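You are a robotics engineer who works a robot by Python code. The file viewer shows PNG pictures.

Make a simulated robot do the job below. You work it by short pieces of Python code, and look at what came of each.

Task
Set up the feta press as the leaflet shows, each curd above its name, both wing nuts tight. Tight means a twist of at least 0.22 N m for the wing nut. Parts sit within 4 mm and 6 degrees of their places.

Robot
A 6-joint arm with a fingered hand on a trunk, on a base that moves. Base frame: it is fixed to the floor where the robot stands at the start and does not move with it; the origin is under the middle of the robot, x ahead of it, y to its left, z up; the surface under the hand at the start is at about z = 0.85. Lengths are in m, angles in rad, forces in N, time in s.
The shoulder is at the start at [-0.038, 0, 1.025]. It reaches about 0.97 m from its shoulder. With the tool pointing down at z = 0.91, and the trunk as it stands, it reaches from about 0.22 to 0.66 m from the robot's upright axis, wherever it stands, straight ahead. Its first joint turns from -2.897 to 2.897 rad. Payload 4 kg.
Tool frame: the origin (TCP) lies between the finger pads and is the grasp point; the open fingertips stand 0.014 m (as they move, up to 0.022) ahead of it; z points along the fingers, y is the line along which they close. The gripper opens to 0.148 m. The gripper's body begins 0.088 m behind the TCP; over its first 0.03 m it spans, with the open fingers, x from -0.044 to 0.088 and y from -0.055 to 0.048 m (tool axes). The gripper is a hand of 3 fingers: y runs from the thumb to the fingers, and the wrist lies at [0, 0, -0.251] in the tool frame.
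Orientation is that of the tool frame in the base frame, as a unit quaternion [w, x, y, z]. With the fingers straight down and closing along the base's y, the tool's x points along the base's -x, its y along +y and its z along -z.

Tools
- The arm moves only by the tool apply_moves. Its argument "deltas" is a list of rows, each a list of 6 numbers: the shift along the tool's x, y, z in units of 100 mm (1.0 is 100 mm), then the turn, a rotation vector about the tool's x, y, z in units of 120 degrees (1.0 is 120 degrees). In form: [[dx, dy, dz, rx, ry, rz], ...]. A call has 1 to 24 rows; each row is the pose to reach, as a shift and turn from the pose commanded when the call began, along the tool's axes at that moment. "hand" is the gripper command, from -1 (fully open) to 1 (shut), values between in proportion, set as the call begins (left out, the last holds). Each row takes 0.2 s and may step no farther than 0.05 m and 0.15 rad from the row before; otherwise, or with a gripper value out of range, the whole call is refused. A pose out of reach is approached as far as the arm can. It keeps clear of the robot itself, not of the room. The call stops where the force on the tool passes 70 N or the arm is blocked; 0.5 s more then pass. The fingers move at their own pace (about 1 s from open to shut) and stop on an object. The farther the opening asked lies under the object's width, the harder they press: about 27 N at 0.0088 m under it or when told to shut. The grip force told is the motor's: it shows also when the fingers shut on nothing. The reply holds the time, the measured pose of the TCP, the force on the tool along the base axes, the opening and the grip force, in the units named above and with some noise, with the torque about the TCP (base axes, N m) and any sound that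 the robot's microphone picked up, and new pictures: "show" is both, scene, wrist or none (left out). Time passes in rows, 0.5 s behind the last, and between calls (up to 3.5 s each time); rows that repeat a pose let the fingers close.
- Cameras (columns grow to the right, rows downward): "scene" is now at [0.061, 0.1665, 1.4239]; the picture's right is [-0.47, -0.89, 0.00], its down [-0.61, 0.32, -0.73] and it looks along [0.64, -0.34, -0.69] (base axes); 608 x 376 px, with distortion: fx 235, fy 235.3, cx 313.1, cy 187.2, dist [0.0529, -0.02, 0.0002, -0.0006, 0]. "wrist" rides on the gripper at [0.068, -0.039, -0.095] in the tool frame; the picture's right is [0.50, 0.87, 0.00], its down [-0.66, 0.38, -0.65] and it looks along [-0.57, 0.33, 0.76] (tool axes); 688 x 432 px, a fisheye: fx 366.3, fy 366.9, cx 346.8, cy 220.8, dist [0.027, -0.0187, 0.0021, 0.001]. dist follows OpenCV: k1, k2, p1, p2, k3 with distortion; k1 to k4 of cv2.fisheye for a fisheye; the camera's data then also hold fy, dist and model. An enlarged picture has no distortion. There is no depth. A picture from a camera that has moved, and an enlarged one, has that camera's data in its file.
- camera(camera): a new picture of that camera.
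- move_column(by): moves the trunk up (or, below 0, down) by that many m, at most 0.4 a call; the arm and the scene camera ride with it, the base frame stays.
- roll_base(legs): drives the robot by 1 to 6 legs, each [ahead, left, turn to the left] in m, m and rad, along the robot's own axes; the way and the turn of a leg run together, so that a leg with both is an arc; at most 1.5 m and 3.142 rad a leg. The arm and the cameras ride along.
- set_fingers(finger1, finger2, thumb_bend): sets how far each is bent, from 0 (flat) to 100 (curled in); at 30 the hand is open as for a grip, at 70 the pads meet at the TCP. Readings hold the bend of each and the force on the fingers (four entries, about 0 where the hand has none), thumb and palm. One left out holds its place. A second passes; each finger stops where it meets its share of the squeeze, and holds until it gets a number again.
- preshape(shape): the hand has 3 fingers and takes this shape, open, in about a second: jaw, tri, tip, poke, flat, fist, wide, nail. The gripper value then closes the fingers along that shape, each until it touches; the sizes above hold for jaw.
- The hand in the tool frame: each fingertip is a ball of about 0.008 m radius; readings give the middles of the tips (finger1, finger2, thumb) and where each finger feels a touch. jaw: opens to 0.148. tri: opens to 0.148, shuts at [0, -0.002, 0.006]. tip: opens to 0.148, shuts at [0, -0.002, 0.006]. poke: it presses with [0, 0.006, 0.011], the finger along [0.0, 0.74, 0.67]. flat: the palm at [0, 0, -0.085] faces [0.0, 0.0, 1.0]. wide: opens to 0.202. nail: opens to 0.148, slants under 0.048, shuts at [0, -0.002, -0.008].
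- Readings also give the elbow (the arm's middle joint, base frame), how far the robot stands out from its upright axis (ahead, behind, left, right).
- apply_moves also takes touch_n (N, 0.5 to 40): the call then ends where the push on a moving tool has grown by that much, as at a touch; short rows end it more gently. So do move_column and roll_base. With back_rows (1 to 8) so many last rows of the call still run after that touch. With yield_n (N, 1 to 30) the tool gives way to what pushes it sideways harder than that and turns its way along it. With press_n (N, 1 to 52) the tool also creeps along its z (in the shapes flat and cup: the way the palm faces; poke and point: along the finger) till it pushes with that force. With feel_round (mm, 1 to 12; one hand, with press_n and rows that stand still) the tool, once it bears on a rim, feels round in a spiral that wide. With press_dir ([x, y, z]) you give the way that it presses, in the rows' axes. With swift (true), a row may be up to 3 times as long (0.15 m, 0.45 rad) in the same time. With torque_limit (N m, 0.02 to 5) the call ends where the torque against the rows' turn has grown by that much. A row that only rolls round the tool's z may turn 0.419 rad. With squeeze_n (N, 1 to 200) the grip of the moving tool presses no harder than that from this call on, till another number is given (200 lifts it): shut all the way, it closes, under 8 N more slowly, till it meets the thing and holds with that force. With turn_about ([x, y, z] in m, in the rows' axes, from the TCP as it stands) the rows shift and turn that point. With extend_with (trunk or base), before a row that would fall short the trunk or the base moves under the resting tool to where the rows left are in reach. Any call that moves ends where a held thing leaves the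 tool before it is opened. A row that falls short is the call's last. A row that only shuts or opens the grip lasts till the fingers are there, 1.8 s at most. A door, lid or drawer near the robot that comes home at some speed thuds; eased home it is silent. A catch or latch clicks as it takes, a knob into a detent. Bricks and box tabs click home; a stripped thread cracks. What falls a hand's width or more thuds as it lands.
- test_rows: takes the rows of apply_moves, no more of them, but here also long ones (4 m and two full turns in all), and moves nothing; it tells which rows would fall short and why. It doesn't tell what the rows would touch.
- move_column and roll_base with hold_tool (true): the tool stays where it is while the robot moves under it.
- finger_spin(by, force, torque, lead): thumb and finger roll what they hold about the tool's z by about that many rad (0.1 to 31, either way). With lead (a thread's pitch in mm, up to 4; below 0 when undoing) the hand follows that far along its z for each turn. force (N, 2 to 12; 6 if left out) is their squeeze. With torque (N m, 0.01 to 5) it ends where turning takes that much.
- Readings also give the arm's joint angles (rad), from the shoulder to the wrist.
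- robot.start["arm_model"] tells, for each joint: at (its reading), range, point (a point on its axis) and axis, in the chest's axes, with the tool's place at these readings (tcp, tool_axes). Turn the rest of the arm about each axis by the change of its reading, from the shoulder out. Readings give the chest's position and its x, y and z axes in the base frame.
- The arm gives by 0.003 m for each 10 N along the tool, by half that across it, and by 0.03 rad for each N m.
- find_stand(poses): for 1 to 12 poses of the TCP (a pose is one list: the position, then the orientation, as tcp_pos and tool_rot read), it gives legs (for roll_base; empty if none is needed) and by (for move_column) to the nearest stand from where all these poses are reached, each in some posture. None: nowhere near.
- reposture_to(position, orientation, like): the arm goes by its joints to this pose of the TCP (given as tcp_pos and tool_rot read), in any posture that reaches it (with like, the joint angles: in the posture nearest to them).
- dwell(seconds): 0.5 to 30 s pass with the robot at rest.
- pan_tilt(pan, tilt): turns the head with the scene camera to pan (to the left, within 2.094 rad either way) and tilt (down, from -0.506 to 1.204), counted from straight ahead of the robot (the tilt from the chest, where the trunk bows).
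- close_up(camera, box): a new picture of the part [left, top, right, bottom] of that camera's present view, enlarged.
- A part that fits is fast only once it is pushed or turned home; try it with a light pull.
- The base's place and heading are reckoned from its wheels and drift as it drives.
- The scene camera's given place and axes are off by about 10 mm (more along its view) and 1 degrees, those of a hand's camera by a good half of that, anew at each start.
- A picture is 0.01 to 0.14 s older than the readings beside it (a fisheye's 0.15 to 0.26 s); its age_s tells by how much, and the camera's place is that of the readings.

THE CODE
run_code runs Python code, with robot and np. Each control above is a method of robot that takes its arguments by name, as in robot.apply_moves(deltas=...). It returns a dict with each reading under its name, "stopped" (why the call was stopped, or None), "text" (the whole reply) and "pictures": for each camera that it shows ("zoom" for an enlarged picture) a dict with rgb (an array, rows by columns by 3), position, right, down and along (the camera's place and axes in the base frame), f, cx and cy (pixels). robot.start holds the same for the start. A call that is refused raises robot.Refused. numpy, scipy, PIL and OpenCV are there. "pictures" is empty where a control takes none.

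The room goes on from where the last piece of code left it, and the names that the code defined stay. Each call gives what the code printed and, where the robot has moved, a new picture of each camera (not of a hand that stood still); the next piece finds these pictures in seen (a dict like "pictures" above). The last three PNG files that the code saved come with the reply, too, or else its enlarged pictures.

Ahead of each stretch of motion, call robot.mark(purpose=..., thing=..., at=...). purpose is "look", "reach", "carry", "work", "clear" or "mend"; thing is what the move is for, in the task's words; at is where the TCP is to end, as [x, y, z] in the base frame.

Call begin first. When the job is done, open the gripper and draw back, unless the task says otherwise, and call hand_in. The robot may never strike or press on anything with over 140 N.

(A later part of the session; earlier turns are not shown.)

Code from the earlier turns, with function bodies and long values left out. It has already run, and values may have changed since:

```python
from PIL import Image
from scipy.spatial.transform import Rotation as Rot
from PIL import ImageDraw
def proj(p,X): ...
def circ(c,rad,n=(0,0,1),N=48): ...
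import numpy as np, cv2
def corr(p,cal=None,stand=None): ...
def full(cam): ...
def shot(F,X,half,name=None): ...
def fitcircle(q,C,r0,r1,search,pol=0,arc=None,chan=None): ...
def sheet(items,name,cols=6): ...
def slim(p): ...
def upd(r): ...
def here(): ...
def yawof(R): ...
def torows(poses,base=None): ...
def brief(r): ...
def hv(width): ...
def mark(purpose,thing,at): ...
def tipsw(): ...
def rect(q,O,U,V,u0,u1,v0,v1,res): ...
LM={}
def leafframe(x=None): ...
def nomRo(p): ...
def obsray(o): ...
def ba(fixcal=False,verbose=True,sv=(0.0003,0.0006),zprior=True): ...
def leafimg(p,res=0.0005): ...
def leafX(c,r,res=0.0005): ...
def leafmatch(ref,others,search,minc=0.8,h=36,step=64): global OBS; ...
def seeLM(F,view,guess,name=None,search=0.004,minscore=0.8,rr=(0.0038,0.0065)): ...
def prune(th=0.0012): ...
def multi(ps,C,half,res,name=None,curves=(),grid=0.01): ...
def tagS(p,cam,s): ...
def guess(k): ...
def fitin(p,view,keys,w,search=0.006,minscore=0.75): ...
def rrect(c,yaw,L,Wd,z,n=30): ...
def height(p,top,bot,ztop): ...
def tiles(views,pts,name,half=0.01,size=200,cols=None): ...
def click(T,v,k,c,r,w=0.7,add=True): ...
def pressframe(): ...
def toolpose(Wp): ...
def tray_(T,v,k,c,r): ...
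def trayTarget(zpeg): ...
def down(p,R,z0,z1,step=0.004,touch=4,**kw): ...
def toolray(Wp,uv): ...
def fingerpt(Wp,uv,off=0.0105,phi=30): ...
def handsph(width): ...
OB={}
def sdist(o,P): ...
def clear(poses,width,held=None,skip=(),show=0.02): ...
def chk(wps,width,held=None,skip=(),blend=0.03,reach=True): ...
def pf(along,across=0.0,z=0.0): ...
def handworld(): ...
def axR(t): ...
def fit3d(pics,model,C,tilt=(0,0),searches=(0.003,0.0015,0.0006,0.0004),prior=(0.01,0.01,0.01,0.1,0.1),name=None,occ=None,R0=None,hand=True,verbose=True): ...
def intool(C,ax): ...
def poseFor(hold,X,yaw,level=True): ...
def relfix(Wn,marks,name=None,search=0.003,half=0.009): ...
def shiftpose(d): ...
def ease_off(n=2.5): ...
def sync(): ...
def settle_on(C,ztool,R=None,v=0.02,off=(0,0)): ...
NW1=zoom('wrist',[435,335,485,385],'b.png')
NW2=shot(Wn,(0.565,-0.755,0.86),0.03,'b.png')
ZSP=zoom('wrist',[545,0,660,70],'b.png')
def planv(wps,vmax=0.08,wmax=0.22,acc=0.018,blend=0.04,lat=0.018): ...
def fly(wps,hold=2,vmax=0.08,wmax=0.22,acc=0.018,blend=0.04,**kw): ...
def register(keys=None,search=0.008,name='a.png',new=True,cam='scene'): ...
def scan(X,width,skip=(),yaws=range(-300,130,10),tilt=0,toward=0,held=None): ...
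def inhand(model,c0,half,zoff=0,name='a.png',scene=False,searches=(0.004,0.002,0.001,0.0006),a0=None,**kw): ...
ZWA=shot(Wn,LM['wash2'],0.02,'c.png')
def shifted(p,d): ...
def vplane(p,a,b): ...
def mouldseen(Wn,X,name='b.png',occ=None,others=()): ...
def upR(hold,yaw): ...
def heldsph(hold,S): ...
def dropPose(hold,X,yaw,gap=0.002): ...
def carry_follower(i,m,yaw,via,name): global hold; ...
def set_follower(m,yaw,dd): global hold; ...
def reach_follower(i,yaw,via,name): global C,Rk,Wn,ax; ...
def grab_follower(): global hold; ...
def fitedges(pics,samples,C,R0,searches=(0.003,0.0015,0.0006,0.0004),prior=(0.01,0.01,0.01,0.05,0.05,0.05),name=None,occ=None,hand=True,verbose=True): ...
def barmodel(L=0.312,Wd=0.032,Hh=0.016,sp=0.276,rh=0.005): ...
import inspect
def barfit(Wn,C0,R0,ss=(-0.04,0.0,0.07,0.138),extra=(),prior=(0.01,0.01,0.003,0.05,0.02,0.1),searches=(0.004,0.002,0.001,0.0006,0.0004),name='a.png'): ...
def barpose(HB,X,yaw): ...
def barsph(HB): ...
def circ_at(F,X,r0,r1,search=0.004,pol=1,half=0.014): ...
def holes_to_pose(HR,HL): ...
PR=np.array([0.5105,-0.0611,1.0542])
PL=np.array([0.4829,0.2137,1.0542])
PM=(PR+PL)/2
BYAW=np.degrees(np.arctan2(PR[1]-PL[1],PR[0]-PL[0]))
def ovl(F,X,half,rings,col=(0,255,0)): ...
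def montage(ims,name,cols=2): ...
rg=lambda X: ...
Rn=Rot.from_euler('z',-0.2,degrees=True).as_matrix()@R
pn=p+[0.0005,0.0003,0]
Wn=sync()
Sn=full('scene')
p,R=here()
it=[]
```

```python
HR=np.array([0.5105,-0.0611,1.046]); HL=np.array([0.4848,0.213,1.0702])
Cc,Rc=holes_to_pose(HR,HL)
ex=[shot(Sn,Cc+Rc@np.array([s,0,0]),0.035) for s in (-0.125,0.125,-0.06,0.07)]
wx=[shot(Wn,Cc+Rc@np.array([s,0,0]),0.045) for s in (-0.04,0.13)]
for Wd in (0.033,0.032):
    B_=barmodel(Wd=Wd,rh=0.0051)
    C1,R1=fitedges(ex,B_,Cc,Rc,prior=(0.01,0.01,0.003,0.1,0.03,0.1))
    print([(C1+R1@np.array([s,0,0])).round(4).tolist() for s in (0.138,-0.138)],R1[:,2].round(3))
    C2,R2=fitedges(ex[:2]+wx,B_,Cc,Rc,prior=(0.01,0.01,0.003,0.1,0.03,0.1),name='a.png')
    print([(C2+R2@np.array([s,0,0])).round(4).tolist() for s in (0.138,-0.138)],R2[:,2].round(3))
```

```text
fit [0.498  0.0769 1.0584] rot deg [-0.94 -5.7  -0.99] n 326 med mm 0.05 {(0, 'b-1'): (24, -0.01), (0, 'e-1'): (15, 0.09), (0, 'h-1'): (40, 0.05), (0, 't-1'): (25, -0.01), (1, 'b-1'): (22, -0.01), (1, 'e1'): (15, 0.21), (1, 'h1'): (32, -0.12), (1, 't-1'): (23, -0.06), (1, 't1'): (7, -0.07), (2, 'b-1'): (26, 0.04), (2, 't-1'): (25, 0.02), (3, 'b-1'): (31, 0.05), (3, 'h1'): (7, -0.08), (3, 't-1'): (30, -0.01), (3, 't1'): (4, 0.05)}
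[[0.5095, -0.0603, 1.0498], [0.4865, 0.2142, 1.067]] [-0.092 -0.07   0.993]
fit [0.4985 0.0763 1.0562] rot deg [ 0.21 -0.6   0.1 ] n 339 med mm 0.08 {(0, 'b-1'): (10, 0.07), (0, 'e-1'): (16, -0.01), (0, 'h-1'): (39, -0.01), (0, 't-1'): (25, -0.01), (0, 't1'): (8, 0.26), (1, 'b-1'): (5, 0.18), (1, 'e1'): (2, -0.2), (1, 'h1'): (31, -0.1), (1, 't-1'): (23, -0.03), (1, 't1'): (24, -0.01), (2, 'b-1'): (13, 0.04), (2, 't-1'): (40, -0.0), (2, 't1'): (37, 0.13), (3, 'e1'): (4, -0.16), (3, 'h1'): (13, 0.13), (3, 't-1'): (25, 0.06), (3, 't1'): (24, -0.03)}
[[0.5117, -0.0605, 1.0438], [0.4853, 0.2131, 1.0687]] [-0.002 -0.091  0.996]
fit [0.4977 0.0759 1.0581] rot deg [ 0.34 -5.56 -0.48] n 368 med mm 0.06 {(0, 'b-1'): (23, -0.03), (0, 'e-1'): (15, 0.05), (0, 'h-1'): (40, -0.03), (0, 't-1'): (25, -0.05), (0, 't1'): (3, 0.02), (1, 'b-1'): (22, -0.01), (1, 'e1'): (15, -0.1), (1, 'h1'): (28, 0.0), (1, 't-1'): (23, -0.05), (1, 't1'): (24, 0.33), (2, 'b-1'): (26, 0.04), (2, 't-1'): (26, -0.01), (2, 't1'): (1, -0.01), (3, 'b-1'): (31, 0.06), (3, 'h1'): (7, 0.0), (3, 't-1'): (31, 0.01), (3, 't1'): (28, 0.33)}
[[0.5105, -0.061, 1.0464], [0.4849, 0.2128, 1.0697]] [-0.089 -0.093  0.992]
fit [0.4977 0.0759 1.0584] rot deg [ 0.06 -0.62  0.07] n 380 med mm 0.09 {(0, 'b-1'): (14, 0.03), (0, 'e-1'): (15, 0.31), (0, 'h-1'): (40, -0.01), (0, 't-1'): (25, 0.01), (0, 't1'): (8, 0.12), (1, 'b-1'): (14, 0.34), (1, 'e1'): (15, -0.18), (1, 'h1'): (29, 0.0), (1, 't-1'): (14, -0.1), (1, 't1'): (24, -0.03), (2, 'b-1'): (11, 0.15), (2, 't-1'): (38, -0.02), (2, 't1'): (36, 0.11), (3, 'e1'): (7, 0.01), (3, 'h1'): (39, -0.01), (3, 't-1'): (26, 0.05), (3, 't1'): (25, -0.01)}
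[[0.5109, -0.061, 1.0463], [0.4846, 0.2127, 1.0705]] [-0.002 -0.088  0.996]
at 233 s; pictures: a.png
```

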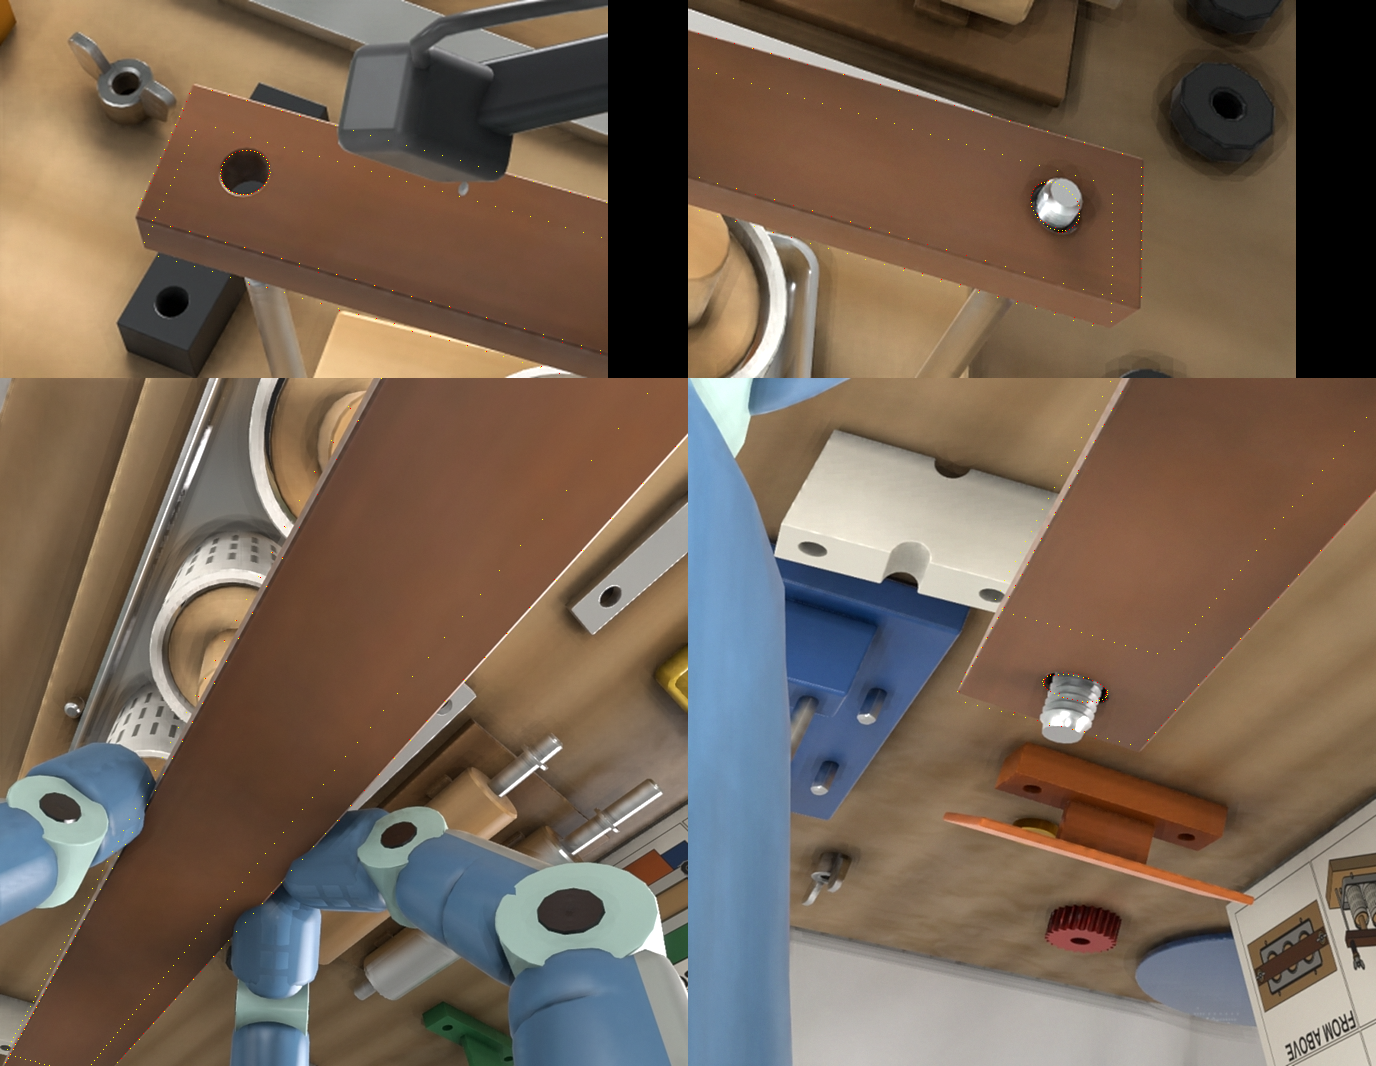

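```python
BAR=barmodel(Wd=0.032,rh=0.0051)
C1,R1=fitedges(ex,BAR,Cc,Rc,prior=(0.01,0.01,0.003,0.1,0.1,0.1),verbose=False)
C2,R2=fitedges(ex+wx,BAR,C1,R1,searches=(0.001,0.0006,0.0004),prior=(0.01,0.01,0.003,0.1,0.1,0.1),name='a.png')
for C_,R_ in ((C1,R1),(C2,R2)): print([(C_+R_@np.array([s,0,0])).round(4).tolist() for s in (0.138,-0.138)],R_[:,2].round(3),[((C_+R_@np.array([s,0,-0.016])-P_)*1e3).round(1).tolist() for s,P_ in ((0.138,PR),(-0.138,PL))])
C3,R3=fitedges(wx,BAR,C1,R1,searches=(0.001,0.0006,0.0004),prior=(0.01,0.01,0.003,0.1,0.1,0.1)); print(R3[:,2].round(3),C3)
```

```text
fit [0.4979 0.0758 1.0578] rot deg [-0.07  0.02 -0.02] n 533 med mm 0.08 {(0, 'b-1'): (23, -0.03), (0, 'e-1'): (15, -0.03), (0, 'h-1'): (35, -0.0), (0, 't-1'): (25, -0.02), (0, 't1'): (4, 0.01), (1, 'b-1'): (22, -0.06), (1, 'e1'): (15, -0.17), (1, 'h1'): (27, 0.01), (1, 't-1'): (23, -0.05), (1, 't1'): (24, 0.33), (2, 'b-1'): (26, 0.03), (2, 't-1'): (26, 0.01), (2, 't1'): (1, -0.02), (3, 'b-1'): (31, 0.01), (3, 'h1'): (8, -0.02), (3, 't-1'): (31, -0.0), (3, 't1'): (28, 0.33), (4, 't-1'): (40, 0.08), (4, 't1'): (32, 0.4), (5, 'e1'): (11, 0.04), (5, 'h1'): (36, -0.09), (5, 't-1'): (25, 0.21), (5, 't1'): (25, 0.36)}
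[[0.5106, -0.0611, 1.0462], [0.4847, 0.2126, 1.0702]] [-0.091 -0.095  0.991] [[1.6, 1.5, -23.8], [3.2, 0.4, 0.1]]
[[0.5108, -0.0611, 1.046], [0.4849, 0.2127, 1.0696]] [-0.091 -0.094  0.991] [[1.7, 1.5, -24.1], [3.5, 0.5, -0.5]]
fit [0.4983 0.0727 1.0565] rot deg [-0.22  1.71  0.23] n 177 med mm 0.03 {(0, 't-1'): (39, -0.01), (0, 't1'): (36, 0.03), (1, 'e1'): (13, -0.03), (1, 'h1'): (37, -0.02), (1, 't-1'): (26, 0.02), (1, 't1'): (26, -0.02)}
[-0.061 -0.092  0.994] [0.49833035 0.07267652 1.05646179]
at 233 s; pictures: a.png
```

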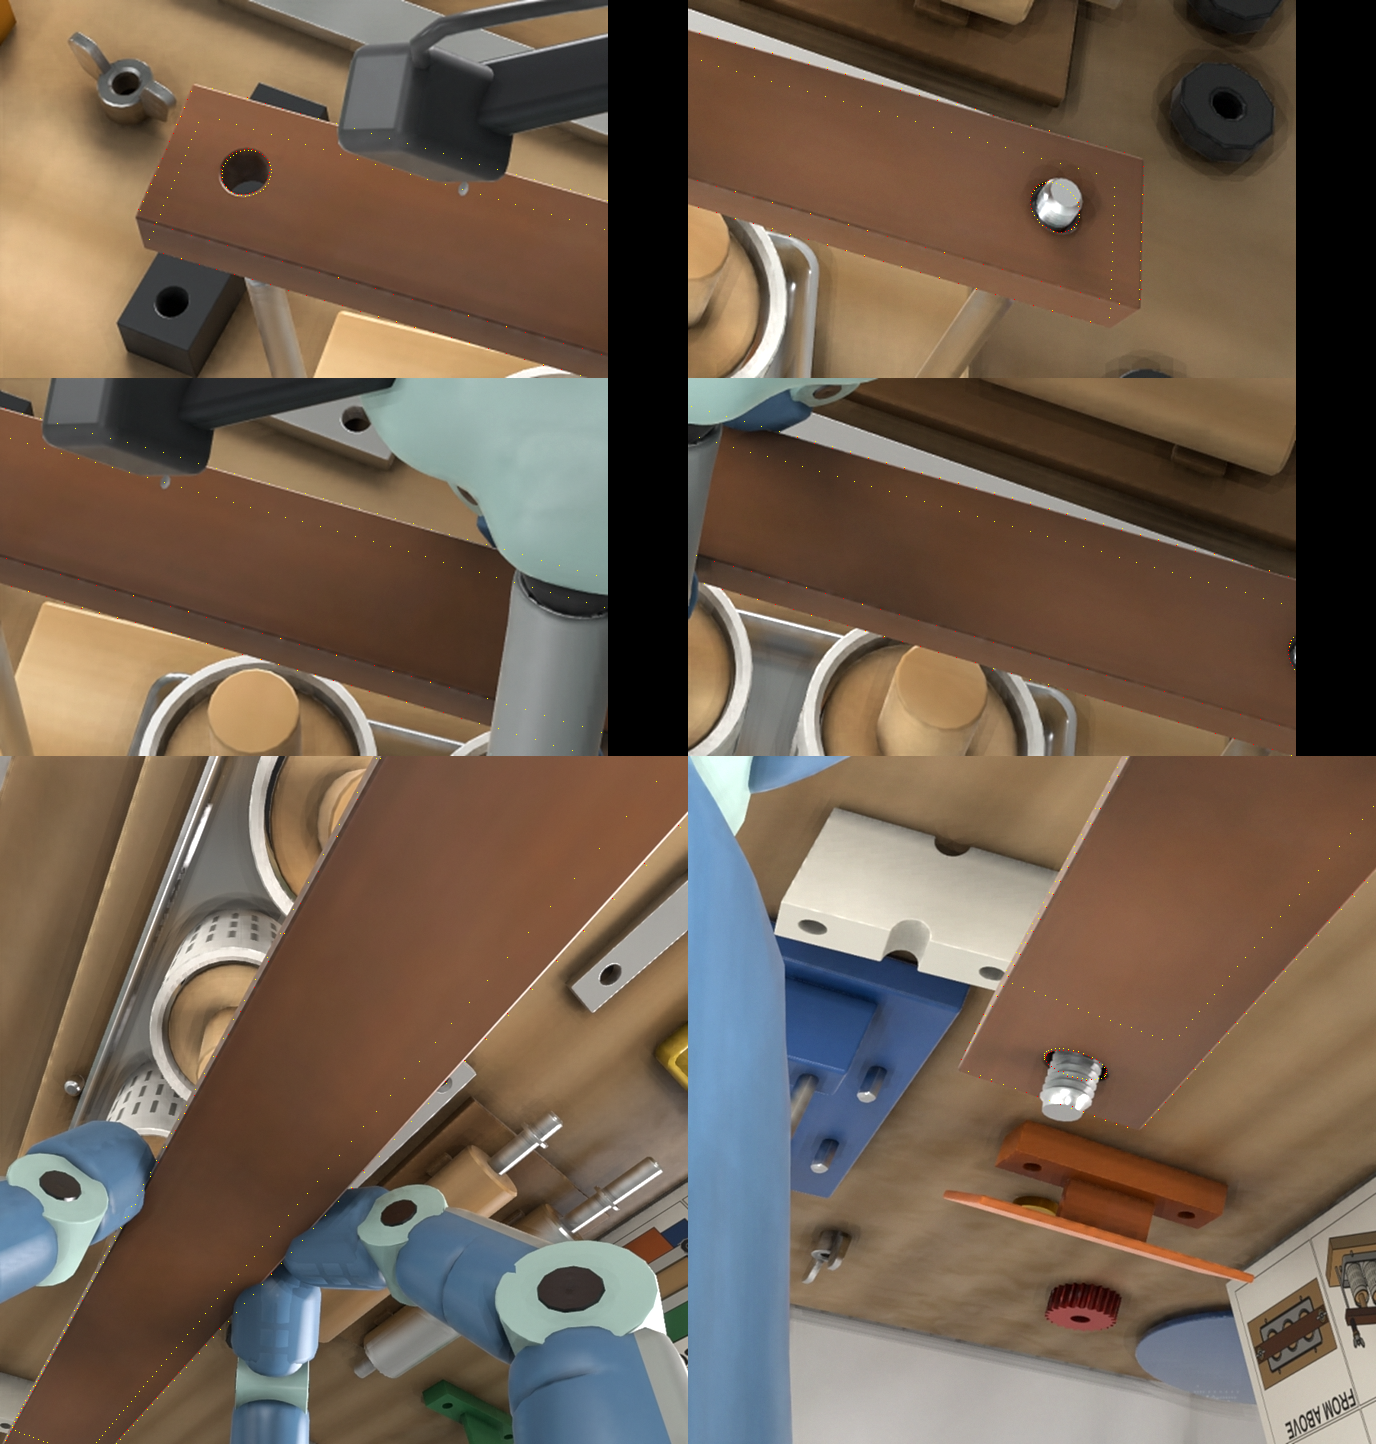

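```python
a=R1[:,0]; u=np.array([-0.068,-0.093,0.993]); u-=a*(a@u); u/=np.linalg.norm(u); Rn_=np.c_[a,np.cross(u,a),u]
p,R=here(); HB=(R.T@(C1-p),R.T@Rn_); print(HB[0].round(4),HB[1].round(3))
def bar_at(HB,zR,zL,dR=(0,0),dL=(0,0)):
    # mid-thickness of each hole on its post's axis
    C,Rr=holes_to_pose(np.array([PR[0]+dR[0],PR[1]+dR[1],zR-0.008]),np.array([PL[0]+dL[0],PL[1]+dL[1],zL-0.008])); C=C+Rr[:,2]*0.008
    R=Rr@HB[1].T; return C-R@HB[0],R
pa,Ra=bar_at(HB,1.0625,1.0705); print(pa-p,np.degrees(Rot.from_matrix(Ra@R.T).as_rotvec()))
mark('mend','bar',pa)
from scipy.spatial.transform import Slerp
def lerp(A,B,ts):
    sl=Slerp([0,1],Rot.from_matrix([A[1],B[1]])); return [(A[0]+(B[0]-A[0])*t,sl(t).as_matrix()) for t in ts]
r=upd(robot.apply_moves(deltas=torows(lerp((p,R),(pa,Ra),[0.15,0.35,0.6,0.85,1,1,1])),touch_n=6)); brief(r)
```

```text
[-0.0009 -0.0102 -0.0007] [[-0.996 -0.001 -0.092]
 [ 0.006  0.997 -0.074]
 [ 0.091 -0.075 -0.993]]
[-0.00104107  0.00034816  0.00747932] [-3.72779844  4.03773671  0.57092103]
t234.3 p[0.5064 0.0771 1.0644] yaw-84.7 tilt5.6 F[-0.4, -0.4, -1.3] M[0.0, -0.05, 0.02] w0.0379 ff14.5 [7.2, 7.9, 0.1, 0.1, 15.1, 0.1] stop=None mean force: [0.07, 0.2, -1.47] touch: [[0.0082, 0.0057, 0.0036], [-0.0075, 0.0056, 0.0034], [-0.0002, -0.0254, 0.0047]] joints allow a turn about the tool's z of: [2.269, -3.665]
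at 234 s; pictures: scene, wrist
```

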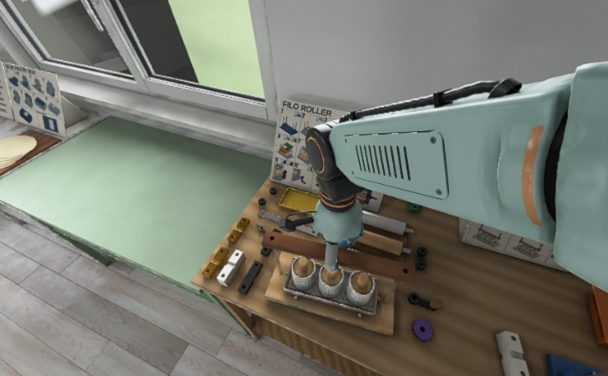

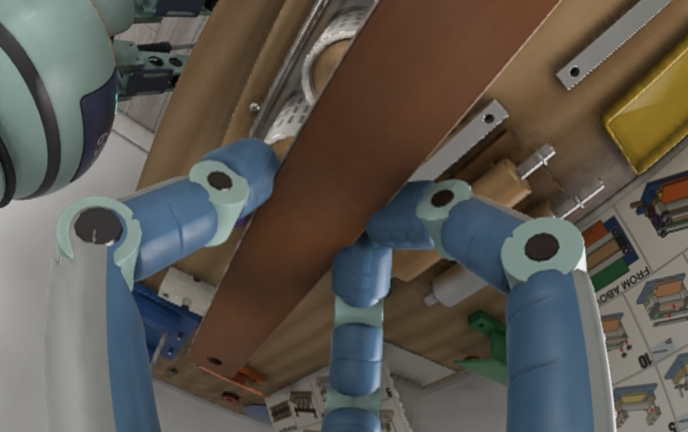

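```python
def barlook(HB,name='a.png',searches=(0.004,0.002,0.001,0.0006,0.0004)):
    Wn=sync(); Sn=full('scene'); p,R=here(); C0=p+R@HB[0]; R0=R@HB[1]
    ex=[shot(Sn,C0+R0@np.array([s,0,0]),0.035) for s in (-0.125,0.125,-0.06,0.07)]
    wx=[shot(Wn,C0+R0@np.array([s,0,0]),0.045) for s in (-0.04,0.13)]
    C1,R1=fitedges(ex,BAR,C0,R0,searches=searches,prior=(0.01,0.01,0.002,0.05,0.05,0.05),verbose=False)
    C2,R2=fitedges(ex+wx,BAR,C1,R1,searches=(0.001,0.0006,0.0004),prior=(0.01,0.01,0.003,0.1,0.1,0.1),name=name,verbose=False)
    for C_,R_ in ((C0,R0),(C1,R1),(C2,R2)): print('top',[((C_+R_@np.array([s,0,0])-P_)*1e3).round(1).tolist() for s,P_ in ((0.138,PR),(-0.138,PL))],'up',R_[:,2].round(3),'bottom',[((C_+R_@np.array([s,0,-0.016])-P_)*1e3).round(1).tolist() for s,P_ in ((0.138,PR),(-0.138,PL))])
    return C1,R1,C2,R2
C1,R1,C2,R2=barlook(HB)
```

```text
top [[-1.6, 0.3, 9.7], [-0.5, 0.2, 17.2]] up [ 0.002 -0.027  1.   ] bottom [[-1.7, 0.8, -6.3], [-0.5, 0.6, 1.2]]
top [[1.0, 0.3, 9.4], [-0.9, -0.2, 15.0]] up [ 0.015 -0.019  1.   ] bottom [[0.8, 0.6, -6.6], [-1.2, 0.1, -0.9]]
top [[0.7, 0.4, 10.0], [-0.8, 0.0, 14.6]] up [ 0.015 -0.015  1.   ] bottom [[0.5, 0.6, -6.0], [-1.0, 0.3, -1.3]]
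at 234 s; pictures: a.png
```

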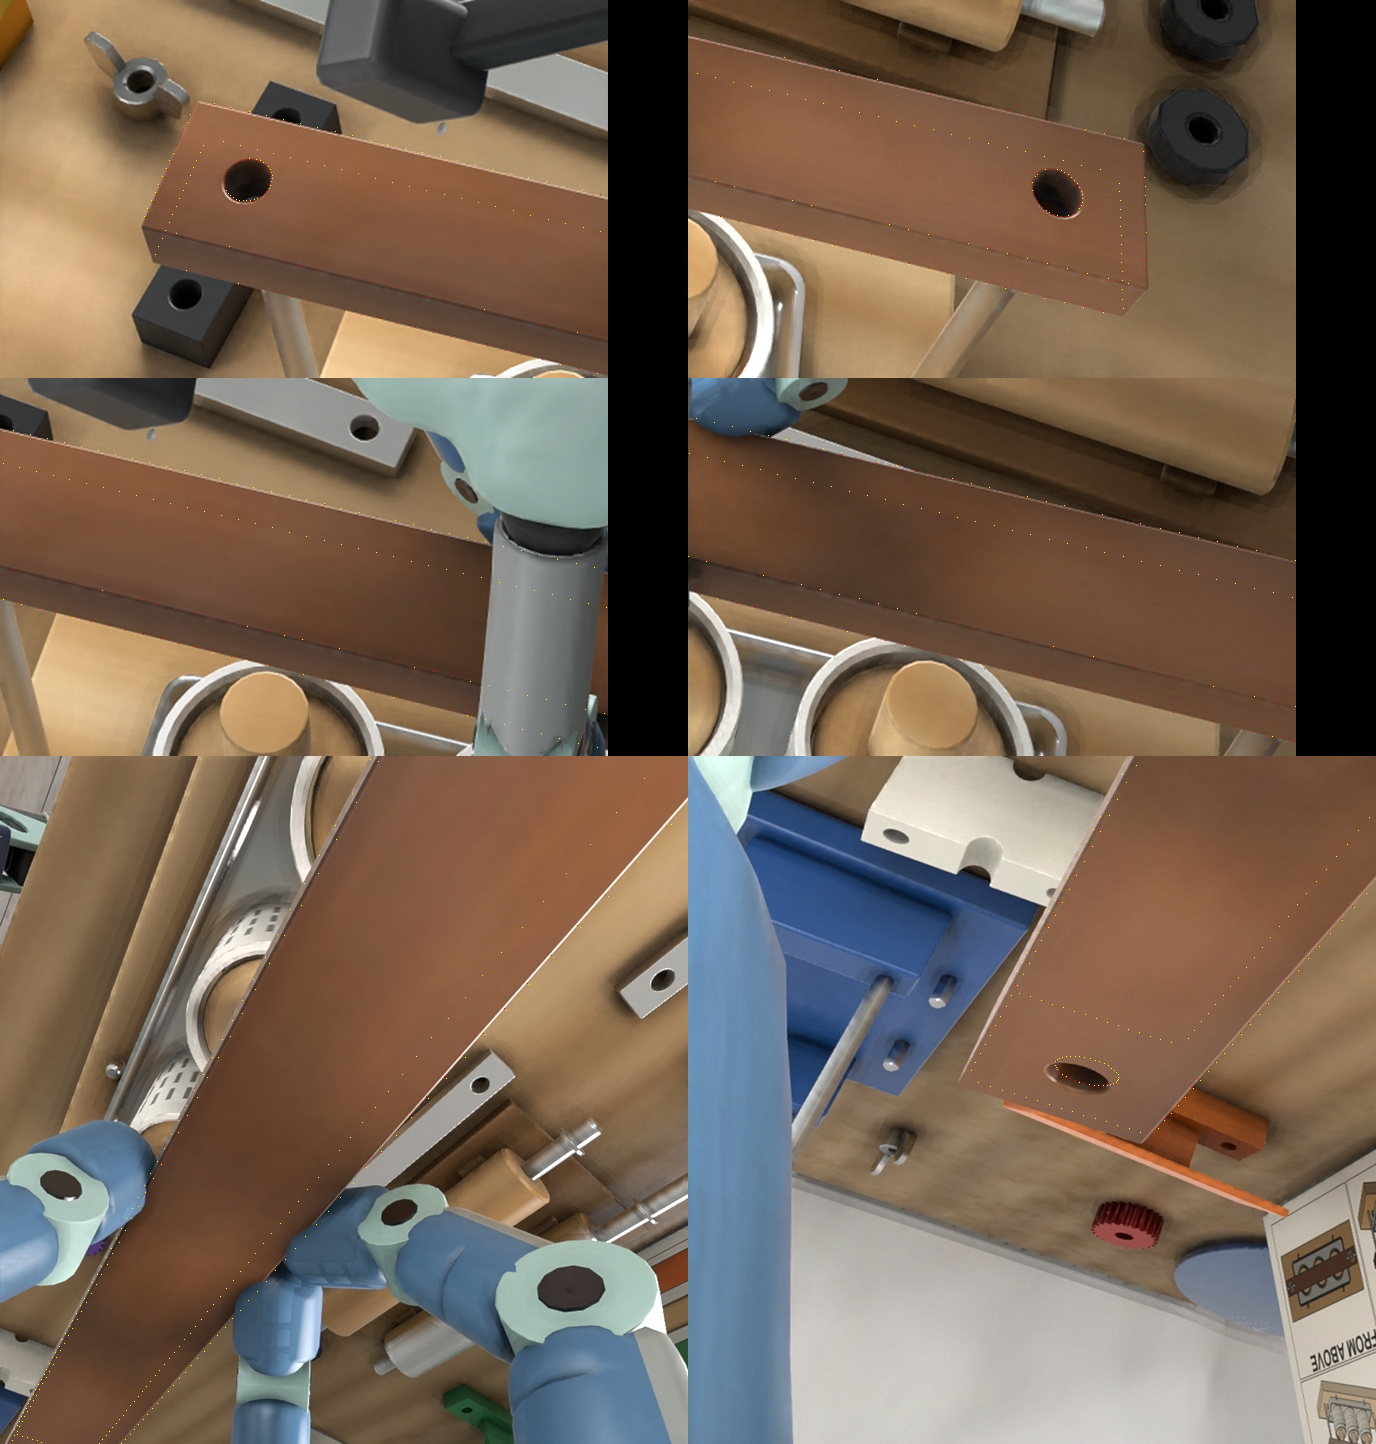

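```python
p,R=here(); HB=(R.T@(C1-p),R.T@R1)
A1=bar_at(HB,1.0615,1.0635,dR=(0.0003,0),dL=(-0.0003,0)); A2=bar_at(HB,1.048,1.048,dR=(0.0003,0),dL=(-0.0003,0))
mark('carry','bar',bar_at(HB,0.9995,0.9995)[0])
r=upd(robot.apply_moves(deltas=torows(lerp((p,R),A1,[0.5,1])+lerp(A1,A2,[0.25,0.5,0.75,1])),touch_n=3)); brief(r)
```

```text
t236.0 p[0.5068 0.077  1.0471] yaw-84.8 tilt5.6 F[0.3, 0.3, -1.4] M[0.04, -0.01, 0.01] w0.0379 ff14.6 [7.2, 7.9, 0.0, 0.1, 15.1, 0.0] stop=None touch: [[0.0079, 0.0063, 0.0036], [-0.0077, 0.0063, 0.0048], [0.0, -0.0259, 0.0053]] joints allow a turn about the tool's z of: [2.094, -3.665]
at 236 s; pictures: scene, wrist
```

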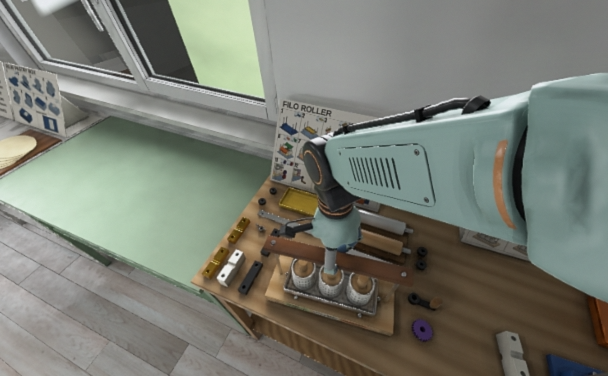

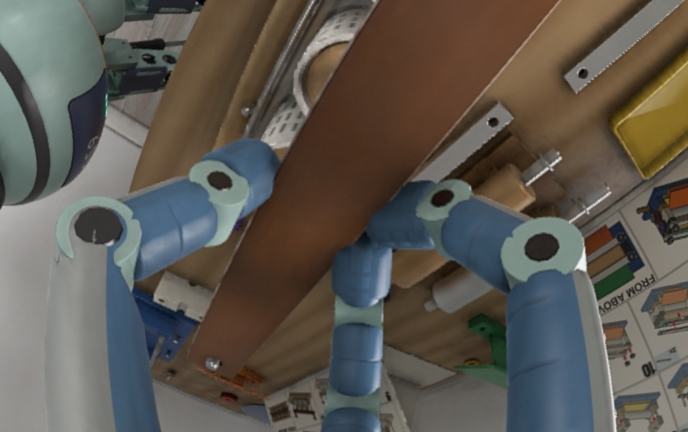

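```python
p,R=here()
r=down(p,R,p[2]-0.005,0.995,step=0.005,touch=3)
C1,R1,C2,R2=barlook(HB)
```

```text
t238.9 p[0.5067 0.0761 0.9988] yaw-84.8 tilt5.6 F[0.8, -0.1, 0.1] M[0.03, 0.04, 0.01] w0.0379 ff14.7 [7.6, 7.8, 0.1, 0.1, 15.4, 0.0] stop=stopped in row 11: the force on the tool changed by as much as was asked; the commanded pose now lies on the row's line, as far along as the tool got touch: [[0.0076, 0.0067, 0.0042], [-0.0067, 0.0063, 0.0045], [0.0001, -0.0255, 0.0049]] joints allow a turn about the tool's z of: [2.094, -3.665] stopped in row 11: the force on the tool changed by as much as was asked; the commanded pose now lies on the row's line, as far along as the tool got
top [[0.8, -0.3, -57.9], [-1.6, -0.7, -56.2]] up [ 0.003 -0.006  1.   ] bottom [[0.7, -0.2, -73.9], [-1.7, -0.6, -72.2]]
top [[-0.2, -0.4, -55.5], [-0.5, -0.6, -54.4]] up [ 0.001 -0.004  1.   ] bottom [[-0.2, -0.3, -71.5], [-0.5, -0.5, -70.4]]
top [[0.0, -0.6, -56.1], [-0.8, -0.8, -53.7]] up [-0.    -0.009  1.   ] bottom [[0.1, -0.4, -72.1], [-0.8, -0.7, -69.7]]
at 239 s; pictures: scene, wrist, a.png
```

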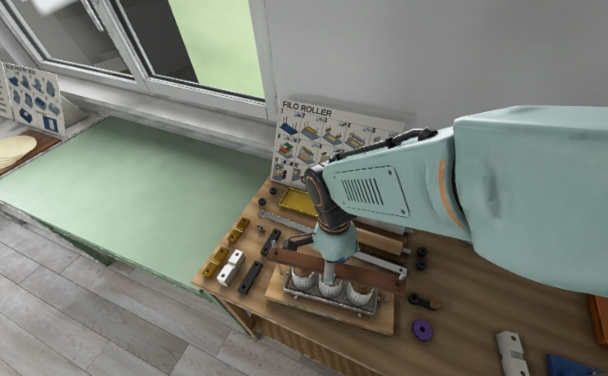

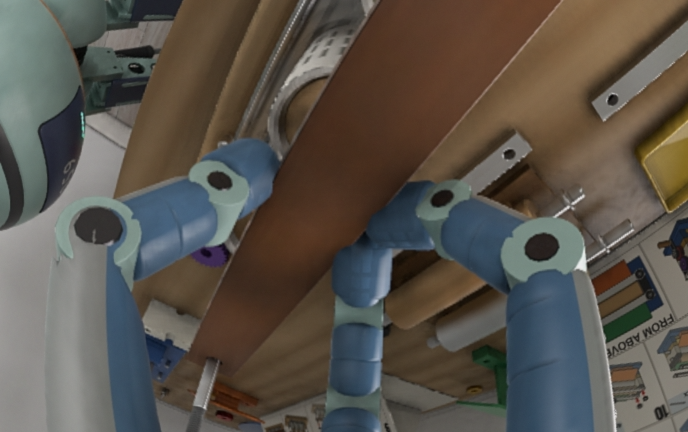

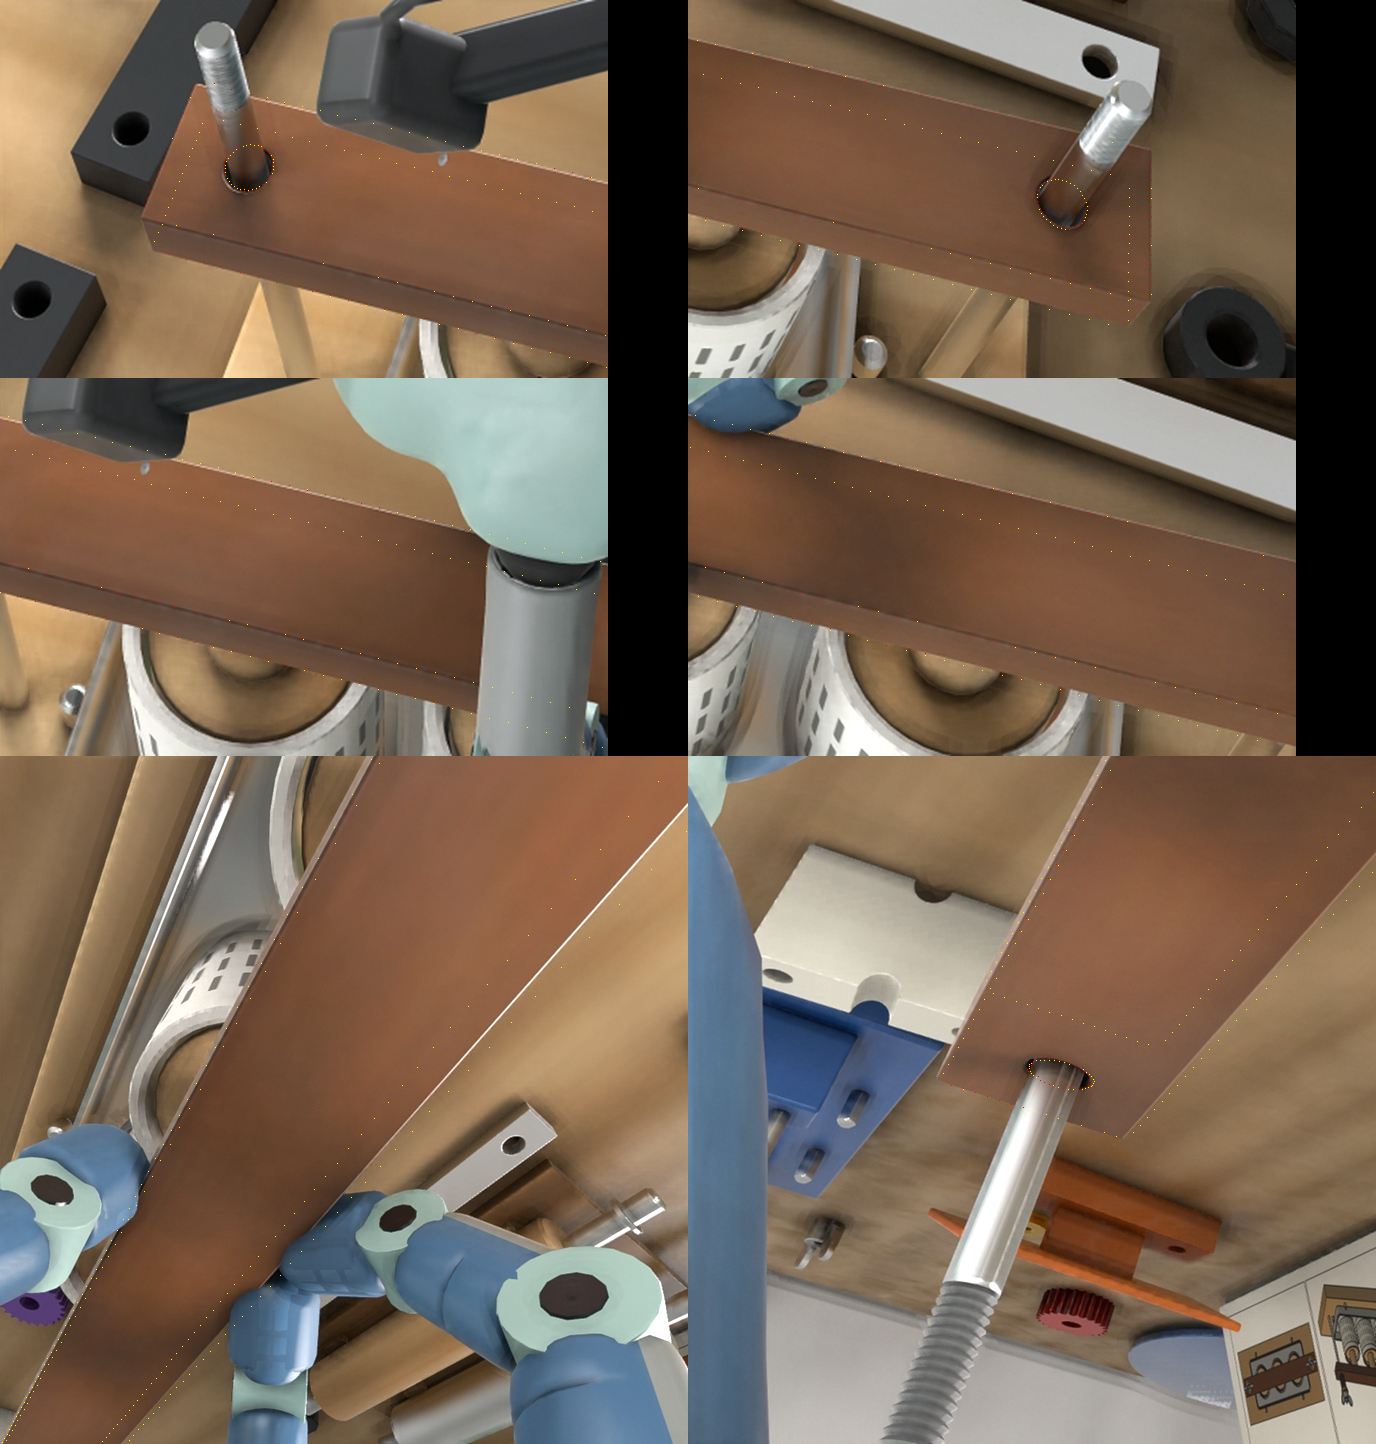

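```python
def asim(z): return Image.fromarray(z['rgb'])
L=[]
for z in (ZSP,ZWA,NW1,NW2):
    zz=z if isinstance(z,dict) and 'rgb' in z else None
    if zz is None: print(type(z), list(z.keys()) if isinstance(z,dict) else len(z)); L+= [asim(x) for x in (z.values() if isinstance(z,dict) else z)]
    else: L.append(asim(z)); print(corr(z)['position'].round(3),z.get('stand'))
montage(L,'a.png',2)
print({k:OB[k] for k in ('sp1','sp2','wn2','sidewall','postR','redgear','orange','wblock','filo')})
print({k:np.round(v,4).tolist() if not isinstance(v,tuple) else v for k,v in LM.items()})
```

```text
[ 0.392 -0.811  0.975] 0
[ 0.638 -0.703  1.028] 2
[0.427 0.103 1.004] 0
[ 0.389 -0.774  1.094] 0
{'sp1': ('cyl', 0.399, -0.731, 0.012, 0.85, 0.878), 'sp2': ('cyl', 0.389, -0.82, 0.012, 0.85, 0.878), 'wn2': ('cyl', 0.565, -0.755, 0.022, 0.85, 0.872), 'sidewall': ('wall', (0.02, 1, 0), -0.891), 'postR': ('cyl', np.float64(0.5104989509237997), np.float64(-0.06090713705006912), 0.004, 0.88, 1.055), 'redgear': ('cyl', 0.72, -0.757, 0.023, 0.85, 0.866), 'orange': ('box', 0.66, -0.56, -5, 0.07, 0.03, 0.85, 0.93), 'wblock': ('box', 0.4995, -0.3375, 6.6, 0.045, 0.012, 0.85, 0.892), 'filo': ('box', 0.463, -0.54, 0, 0.078, 0.125, 0.85, 0.895)}
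{'matb': [0.7142, -0.3023, 0.8598], 'wb1': [0.5311, -0.3338, 0.8921], 'wb2': [0.4676, -0.3411, 0.8921], 'bar1': [0.626, -0.1971, 0.8664], 'bar2': [0.9014, -0.2035, 0.8664], 'wash2': [0.6441, -0.6413, 0.8557], 's1a': [0.6178, -0.0938, 0.8578], 'nutA': [0.6953, -0.1452, 0.8659], 'nutB': [0.6513, -0.1446, 0.8659], 'green': [0.8547, -0.1114, 0.8669], 'mata': [0.4241, -0.1765, 0.8598], 'gear': [0.4869, -0.1559, 0.863], 'crank': [0.5519, -0.1323, 0.8651], 's1b': [0.6224, 0.096, 0.8577], 'tp1': [0.6159, -0.2966, 0.8625], 'tp2': [0.6135, -0.3683, 0.8625], 'tp3': [0.6109, -0.44, 0.8625], 'leaf0': [0.8976, -0.4595, 1.065], 'leaf1': [0.8977, -0.4841, 1.0651], 'leaf2': [0.8849, -0.3614, 1.043], 'leaf3': [0.885, -0.386, 1.0432], 'leaf4': [0.8852, -0.4351, 1.0434], 'leaf5': [0.8853, -0.4596, 1.0435], 'leaf6': [0.8855, -0.4843, 1.0437], 'leaf7': [0.8722, -0.2637, 1.0213], 'leaf8': [0.8727, -0.3615, 1.0218], 'leaf9': [0.8728, -0.3861, 1.0219], 'leaf10': [0.873, -0.4352, 1.0221], 'leaf11': [0.8731, -0.4598, 1.0222], 'leaf12': [0.8732, -0.4843, 1.0224], 'leaf13': [0.86, -0.2638, 1.0], 'leaf14': [0.8606, -0.3861, 1.0006], 'leaf15': [0.8608, -0.4354, 1.0009], 'leaf16': [0.8609, -0.46, 1.001], 'leaf17': [0.8609, -0.4846, 1.001], 'leaf18': [0.8483, -0.3863, 0.9792], 'leaf19': [0.8484, -0.4108, 0.9793], 'leaf20': [0.8485, -0.4354, 0.9794], 'leaf21': [0.8487, -0.4847, 0.9797], 'leaf22': [0.8488, -0.5093, 0.9798], 'leaf23': [0.8489, -0.534, 0.9799], 'leaf24': [0.849, -0.5588, 0.98], 'leaf25': [0.8493, -0.633, 0.9803], 'leaf26': [0.8355, -0.264, 0.9574], 'leaf27': [0.8356, -0.2884, 0.9574], 'leaf28': [0.836, -0.3864, 0.9579], 'leaf29': [0.8361, -0.4109, 0.9579], 'leaf30': [0.8362, -0.4356, 0.9581], 'leaf31': [0.8363, -0.4602, 0.9582], 'leaf32': [0.8364, -0.4849, 0.9582], 'leaf33': [0.8365, -0.5096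, 0.9583], 'leaf34': [0.8366, -0.5342, 0.9585], 'leaf35': [0.8367, -0.5589, 0.9586], 'leaf36': [0.837, -0.6331, 0.9588], 'leaf37': [0.8233, -0.264, 0.9361], 'leaf38': [0.8235, -0.3375, 0.9362], 'leaf39': [0.8236, -0.3619, 0.9363], 'leaf40': [0.8238, -0.3864, 0.9365], 'leaf41': [0.8239, -0.4357, 0.9367], 'leaf42': [0.824, -0.4604, 0.9367], 'leaf43': [0.8241, -0.485, 0.9368], 'leaf44': [0.8243, -0.5344, 0.937], 'leaf45': [0.8247, -0.6332, 0.9374], 'leaf46': [0.811, -0.264, 0.9146], 'leaf47': [0.8111, -0.2885, 0.9147], 'leaf48': [0.8113, -0.3375, 0.9149], 'leaf49': [0.8114, -0.362, 0.9149], 'leaf50': [0.8114, -0.3866, 0.915], 'leaf51': [0.8116, -0.4111, 0.9151], 'leaf52': [0.8115, -0.436, 0.9151], 'leaf53': [0.8117, -0.4605, 0.9154], 'leaf54': [0.8118, -0.4851, 0.9154], 'leaf55': [0.8118, -0.5098, 0.9154], 'leaf56': [0.8119, -0.5346, 0.9155], 'leaf57': [0.812, -0.5593, 0.9155], 'leaf58': [0.8122, -0.5839, 0.9158], 'leaf59': [0.7988, -0.2887, 0.8934], 'leaf60': [0.7989, -0.3131, 0.8934], 'leaf61': [0.799, -0.3376, 0.8935], 'leaf62': [0.7991, -0.3867, 0.8936], 'leaf63': [0.7992, -0.4114, 0.8936], 'leaf64': [0.7993, -0.436, 0.8938], 'leaf65': [0.7993, -0.4607, 0.8937], 'leaf66': [0.7995, -0.4853, 0.8939], 'leaf67': [0.7995, -0.51, 0.894], 'leaf68': [0.7996, -0.5347, 0.8941], 'leaf69': [0.7997, -0.5594, 0.8941], 'leaf70': [0.7998, -0.5841, 0.8943], 'leaf71': [0.7999, -0.6337, 0.8943], 'leaf72': [0.7866, -0.2888, 0.8721], 'leaf73': [0.7867, -0.3376, 0.872], 'leaf74': [0.7868, -0.3621, 0.872], 'leaf75': [0.7869, -0.3867, 0.8722], 'leaf76': [0.7869, -0.4115, 0.8722], 'leaf77': [0.787, -0.436, 0.8723], 'leaf78': [0.7871, -0.4608, 0.8725], 'leaf79': [0.7872, -0.5349, 0.8726], 'leaf80': [0.7873, -0.5596, 0.8727], 'leaf81': [0.7875, -0.5843, 0.8728], 'leaf82': [0.774, -0.5348, 0.8587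], 'tq1': [0.6321, -0.3385, 0.8625], 'tq3': [0.6262, -0.4822, 0.8625], 'wash1': [0.9517, -0.2072, 0.8557], 's2a': [0.6458, 0.1815, 0.8577], 'nutC': [0.7555, 0.3801, 0.8658], 'nutD': [0.6975, 0.3936, 0.8658], 'bb': [0.5984, 0.2899, 0.8685], 'pBL': [0.5387, 0.1612, 0.8877], 'pBR': [0.5547, 0.0018, 0.8877], 'pFL': [0.4406, 0.1518, 0.8878], 'pFR': [0.4565, -0.0079, 0.8878], 'pL': [0.4855, 0.1976, 0.8878], 'pR': [0.5097, -0.0439, 0.8878]}
at 239 s; pictures: a.png
```

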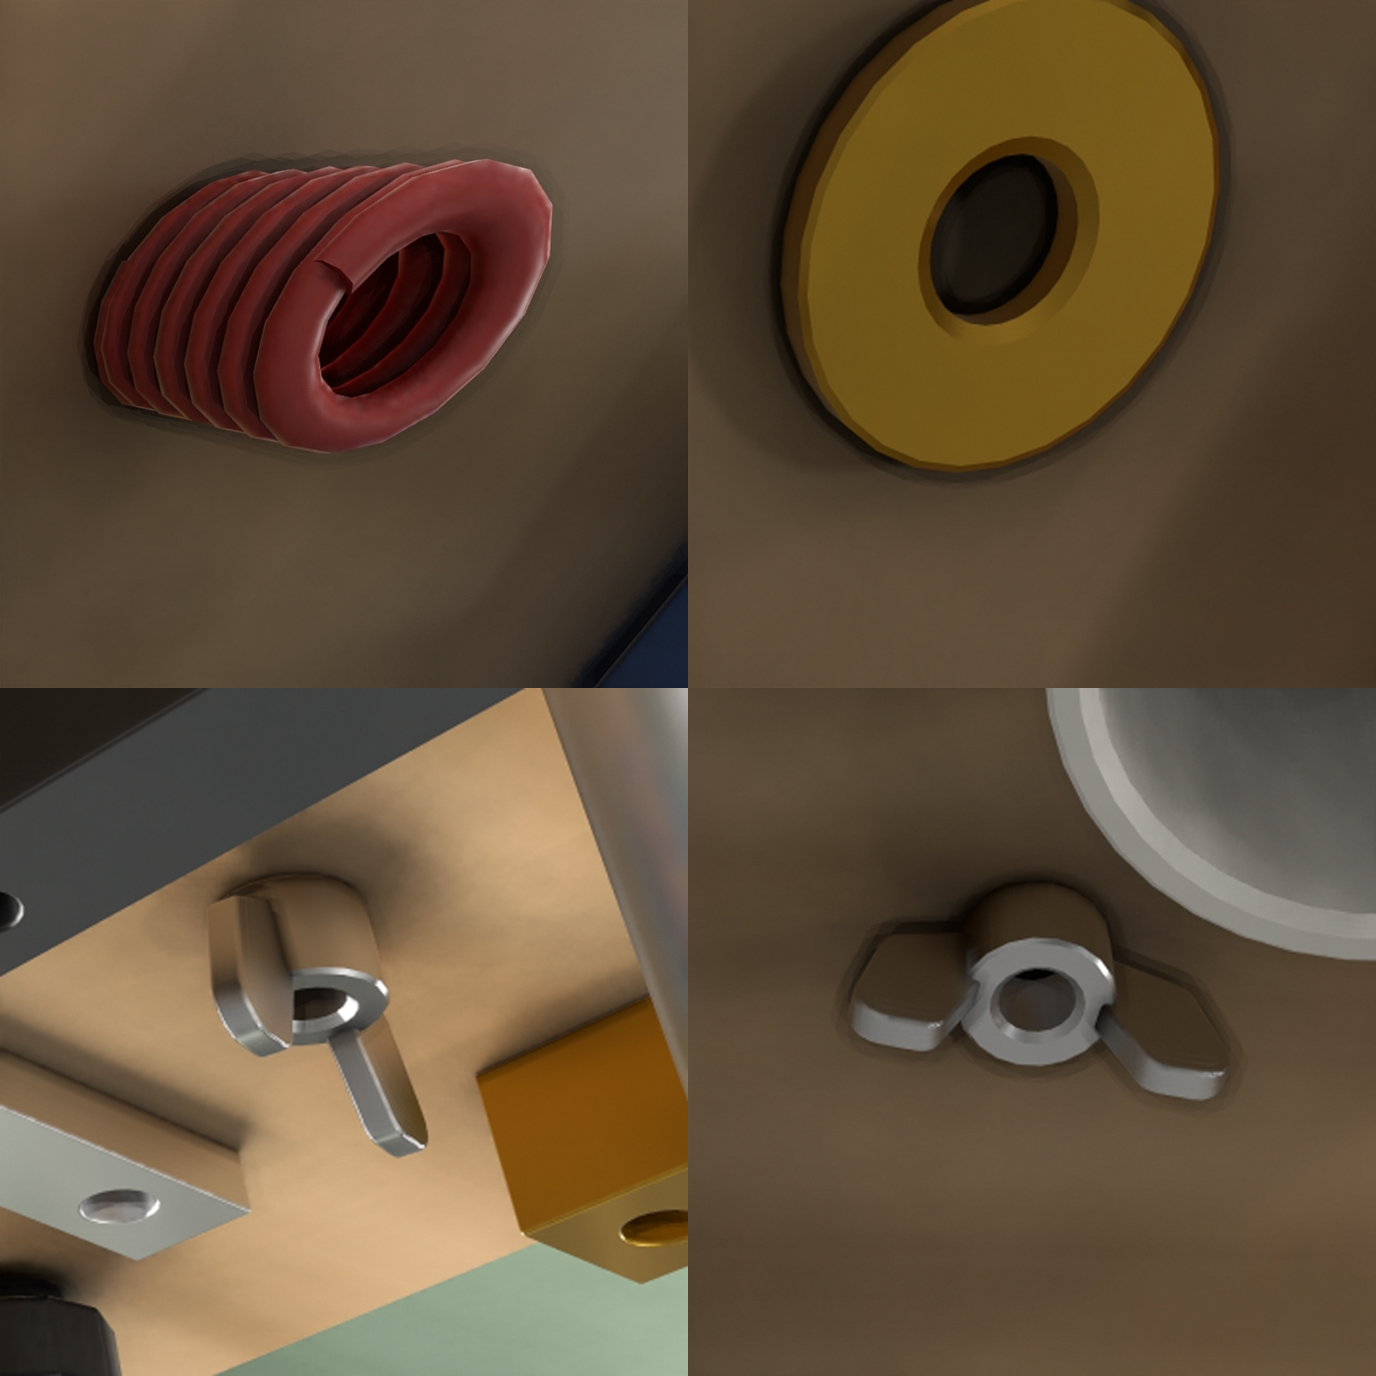

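```python
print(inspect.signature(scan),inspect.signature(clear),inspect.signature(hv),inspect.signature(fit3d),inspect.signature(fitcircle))
OB['bar']=('box',float(PM[0]),float(PM[1]),BYAW,0.156,0.016,0.983,0.9995)
print({k:OB[k] for k in OB if k.startswith('fpost')})
for k,X in (('sp1',(0.399,-0.731,0.872)),('sp2',(0.389,-0.82,0.872))):
    print(k); scan(np.array(X),0.045,(k,),np.arange(-220,-40,15))
multi([ZSP],np.array([0.399,-0.731,0.8505]),0.02,0.00006,'a.png'); multi([ZSP],np.array([0.399,-0.731,0.876]),0.02,0.00006,'b.png')
```

```text
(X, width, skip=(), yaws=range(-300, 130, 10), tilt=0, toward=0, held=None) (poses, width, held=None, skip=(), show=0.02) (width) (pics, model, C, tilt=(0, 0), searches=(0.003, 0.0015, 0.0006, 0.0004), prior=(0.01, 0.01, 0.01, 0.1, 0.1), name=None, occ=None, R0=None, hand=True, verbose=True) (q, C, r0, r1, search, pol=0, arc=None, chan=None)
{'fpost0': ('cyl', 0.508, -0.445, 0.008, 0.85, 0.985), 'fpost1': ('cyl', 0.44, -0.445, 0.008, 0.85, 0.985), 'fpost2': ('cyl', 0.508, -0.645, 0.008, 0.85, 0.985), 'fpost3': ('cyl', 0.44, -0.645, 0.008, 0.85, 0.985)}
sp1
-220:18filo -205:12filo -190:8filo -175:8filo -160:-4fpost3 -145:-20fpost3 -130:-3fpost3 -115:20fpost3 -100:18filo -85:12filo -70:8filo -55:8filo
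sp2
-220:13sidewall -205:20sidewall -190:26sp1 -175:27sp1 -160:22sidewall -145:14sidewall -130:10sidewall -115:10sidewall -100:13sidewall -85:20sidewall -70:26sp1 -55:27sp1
at 239 s; pictures: a.png, b.png
```

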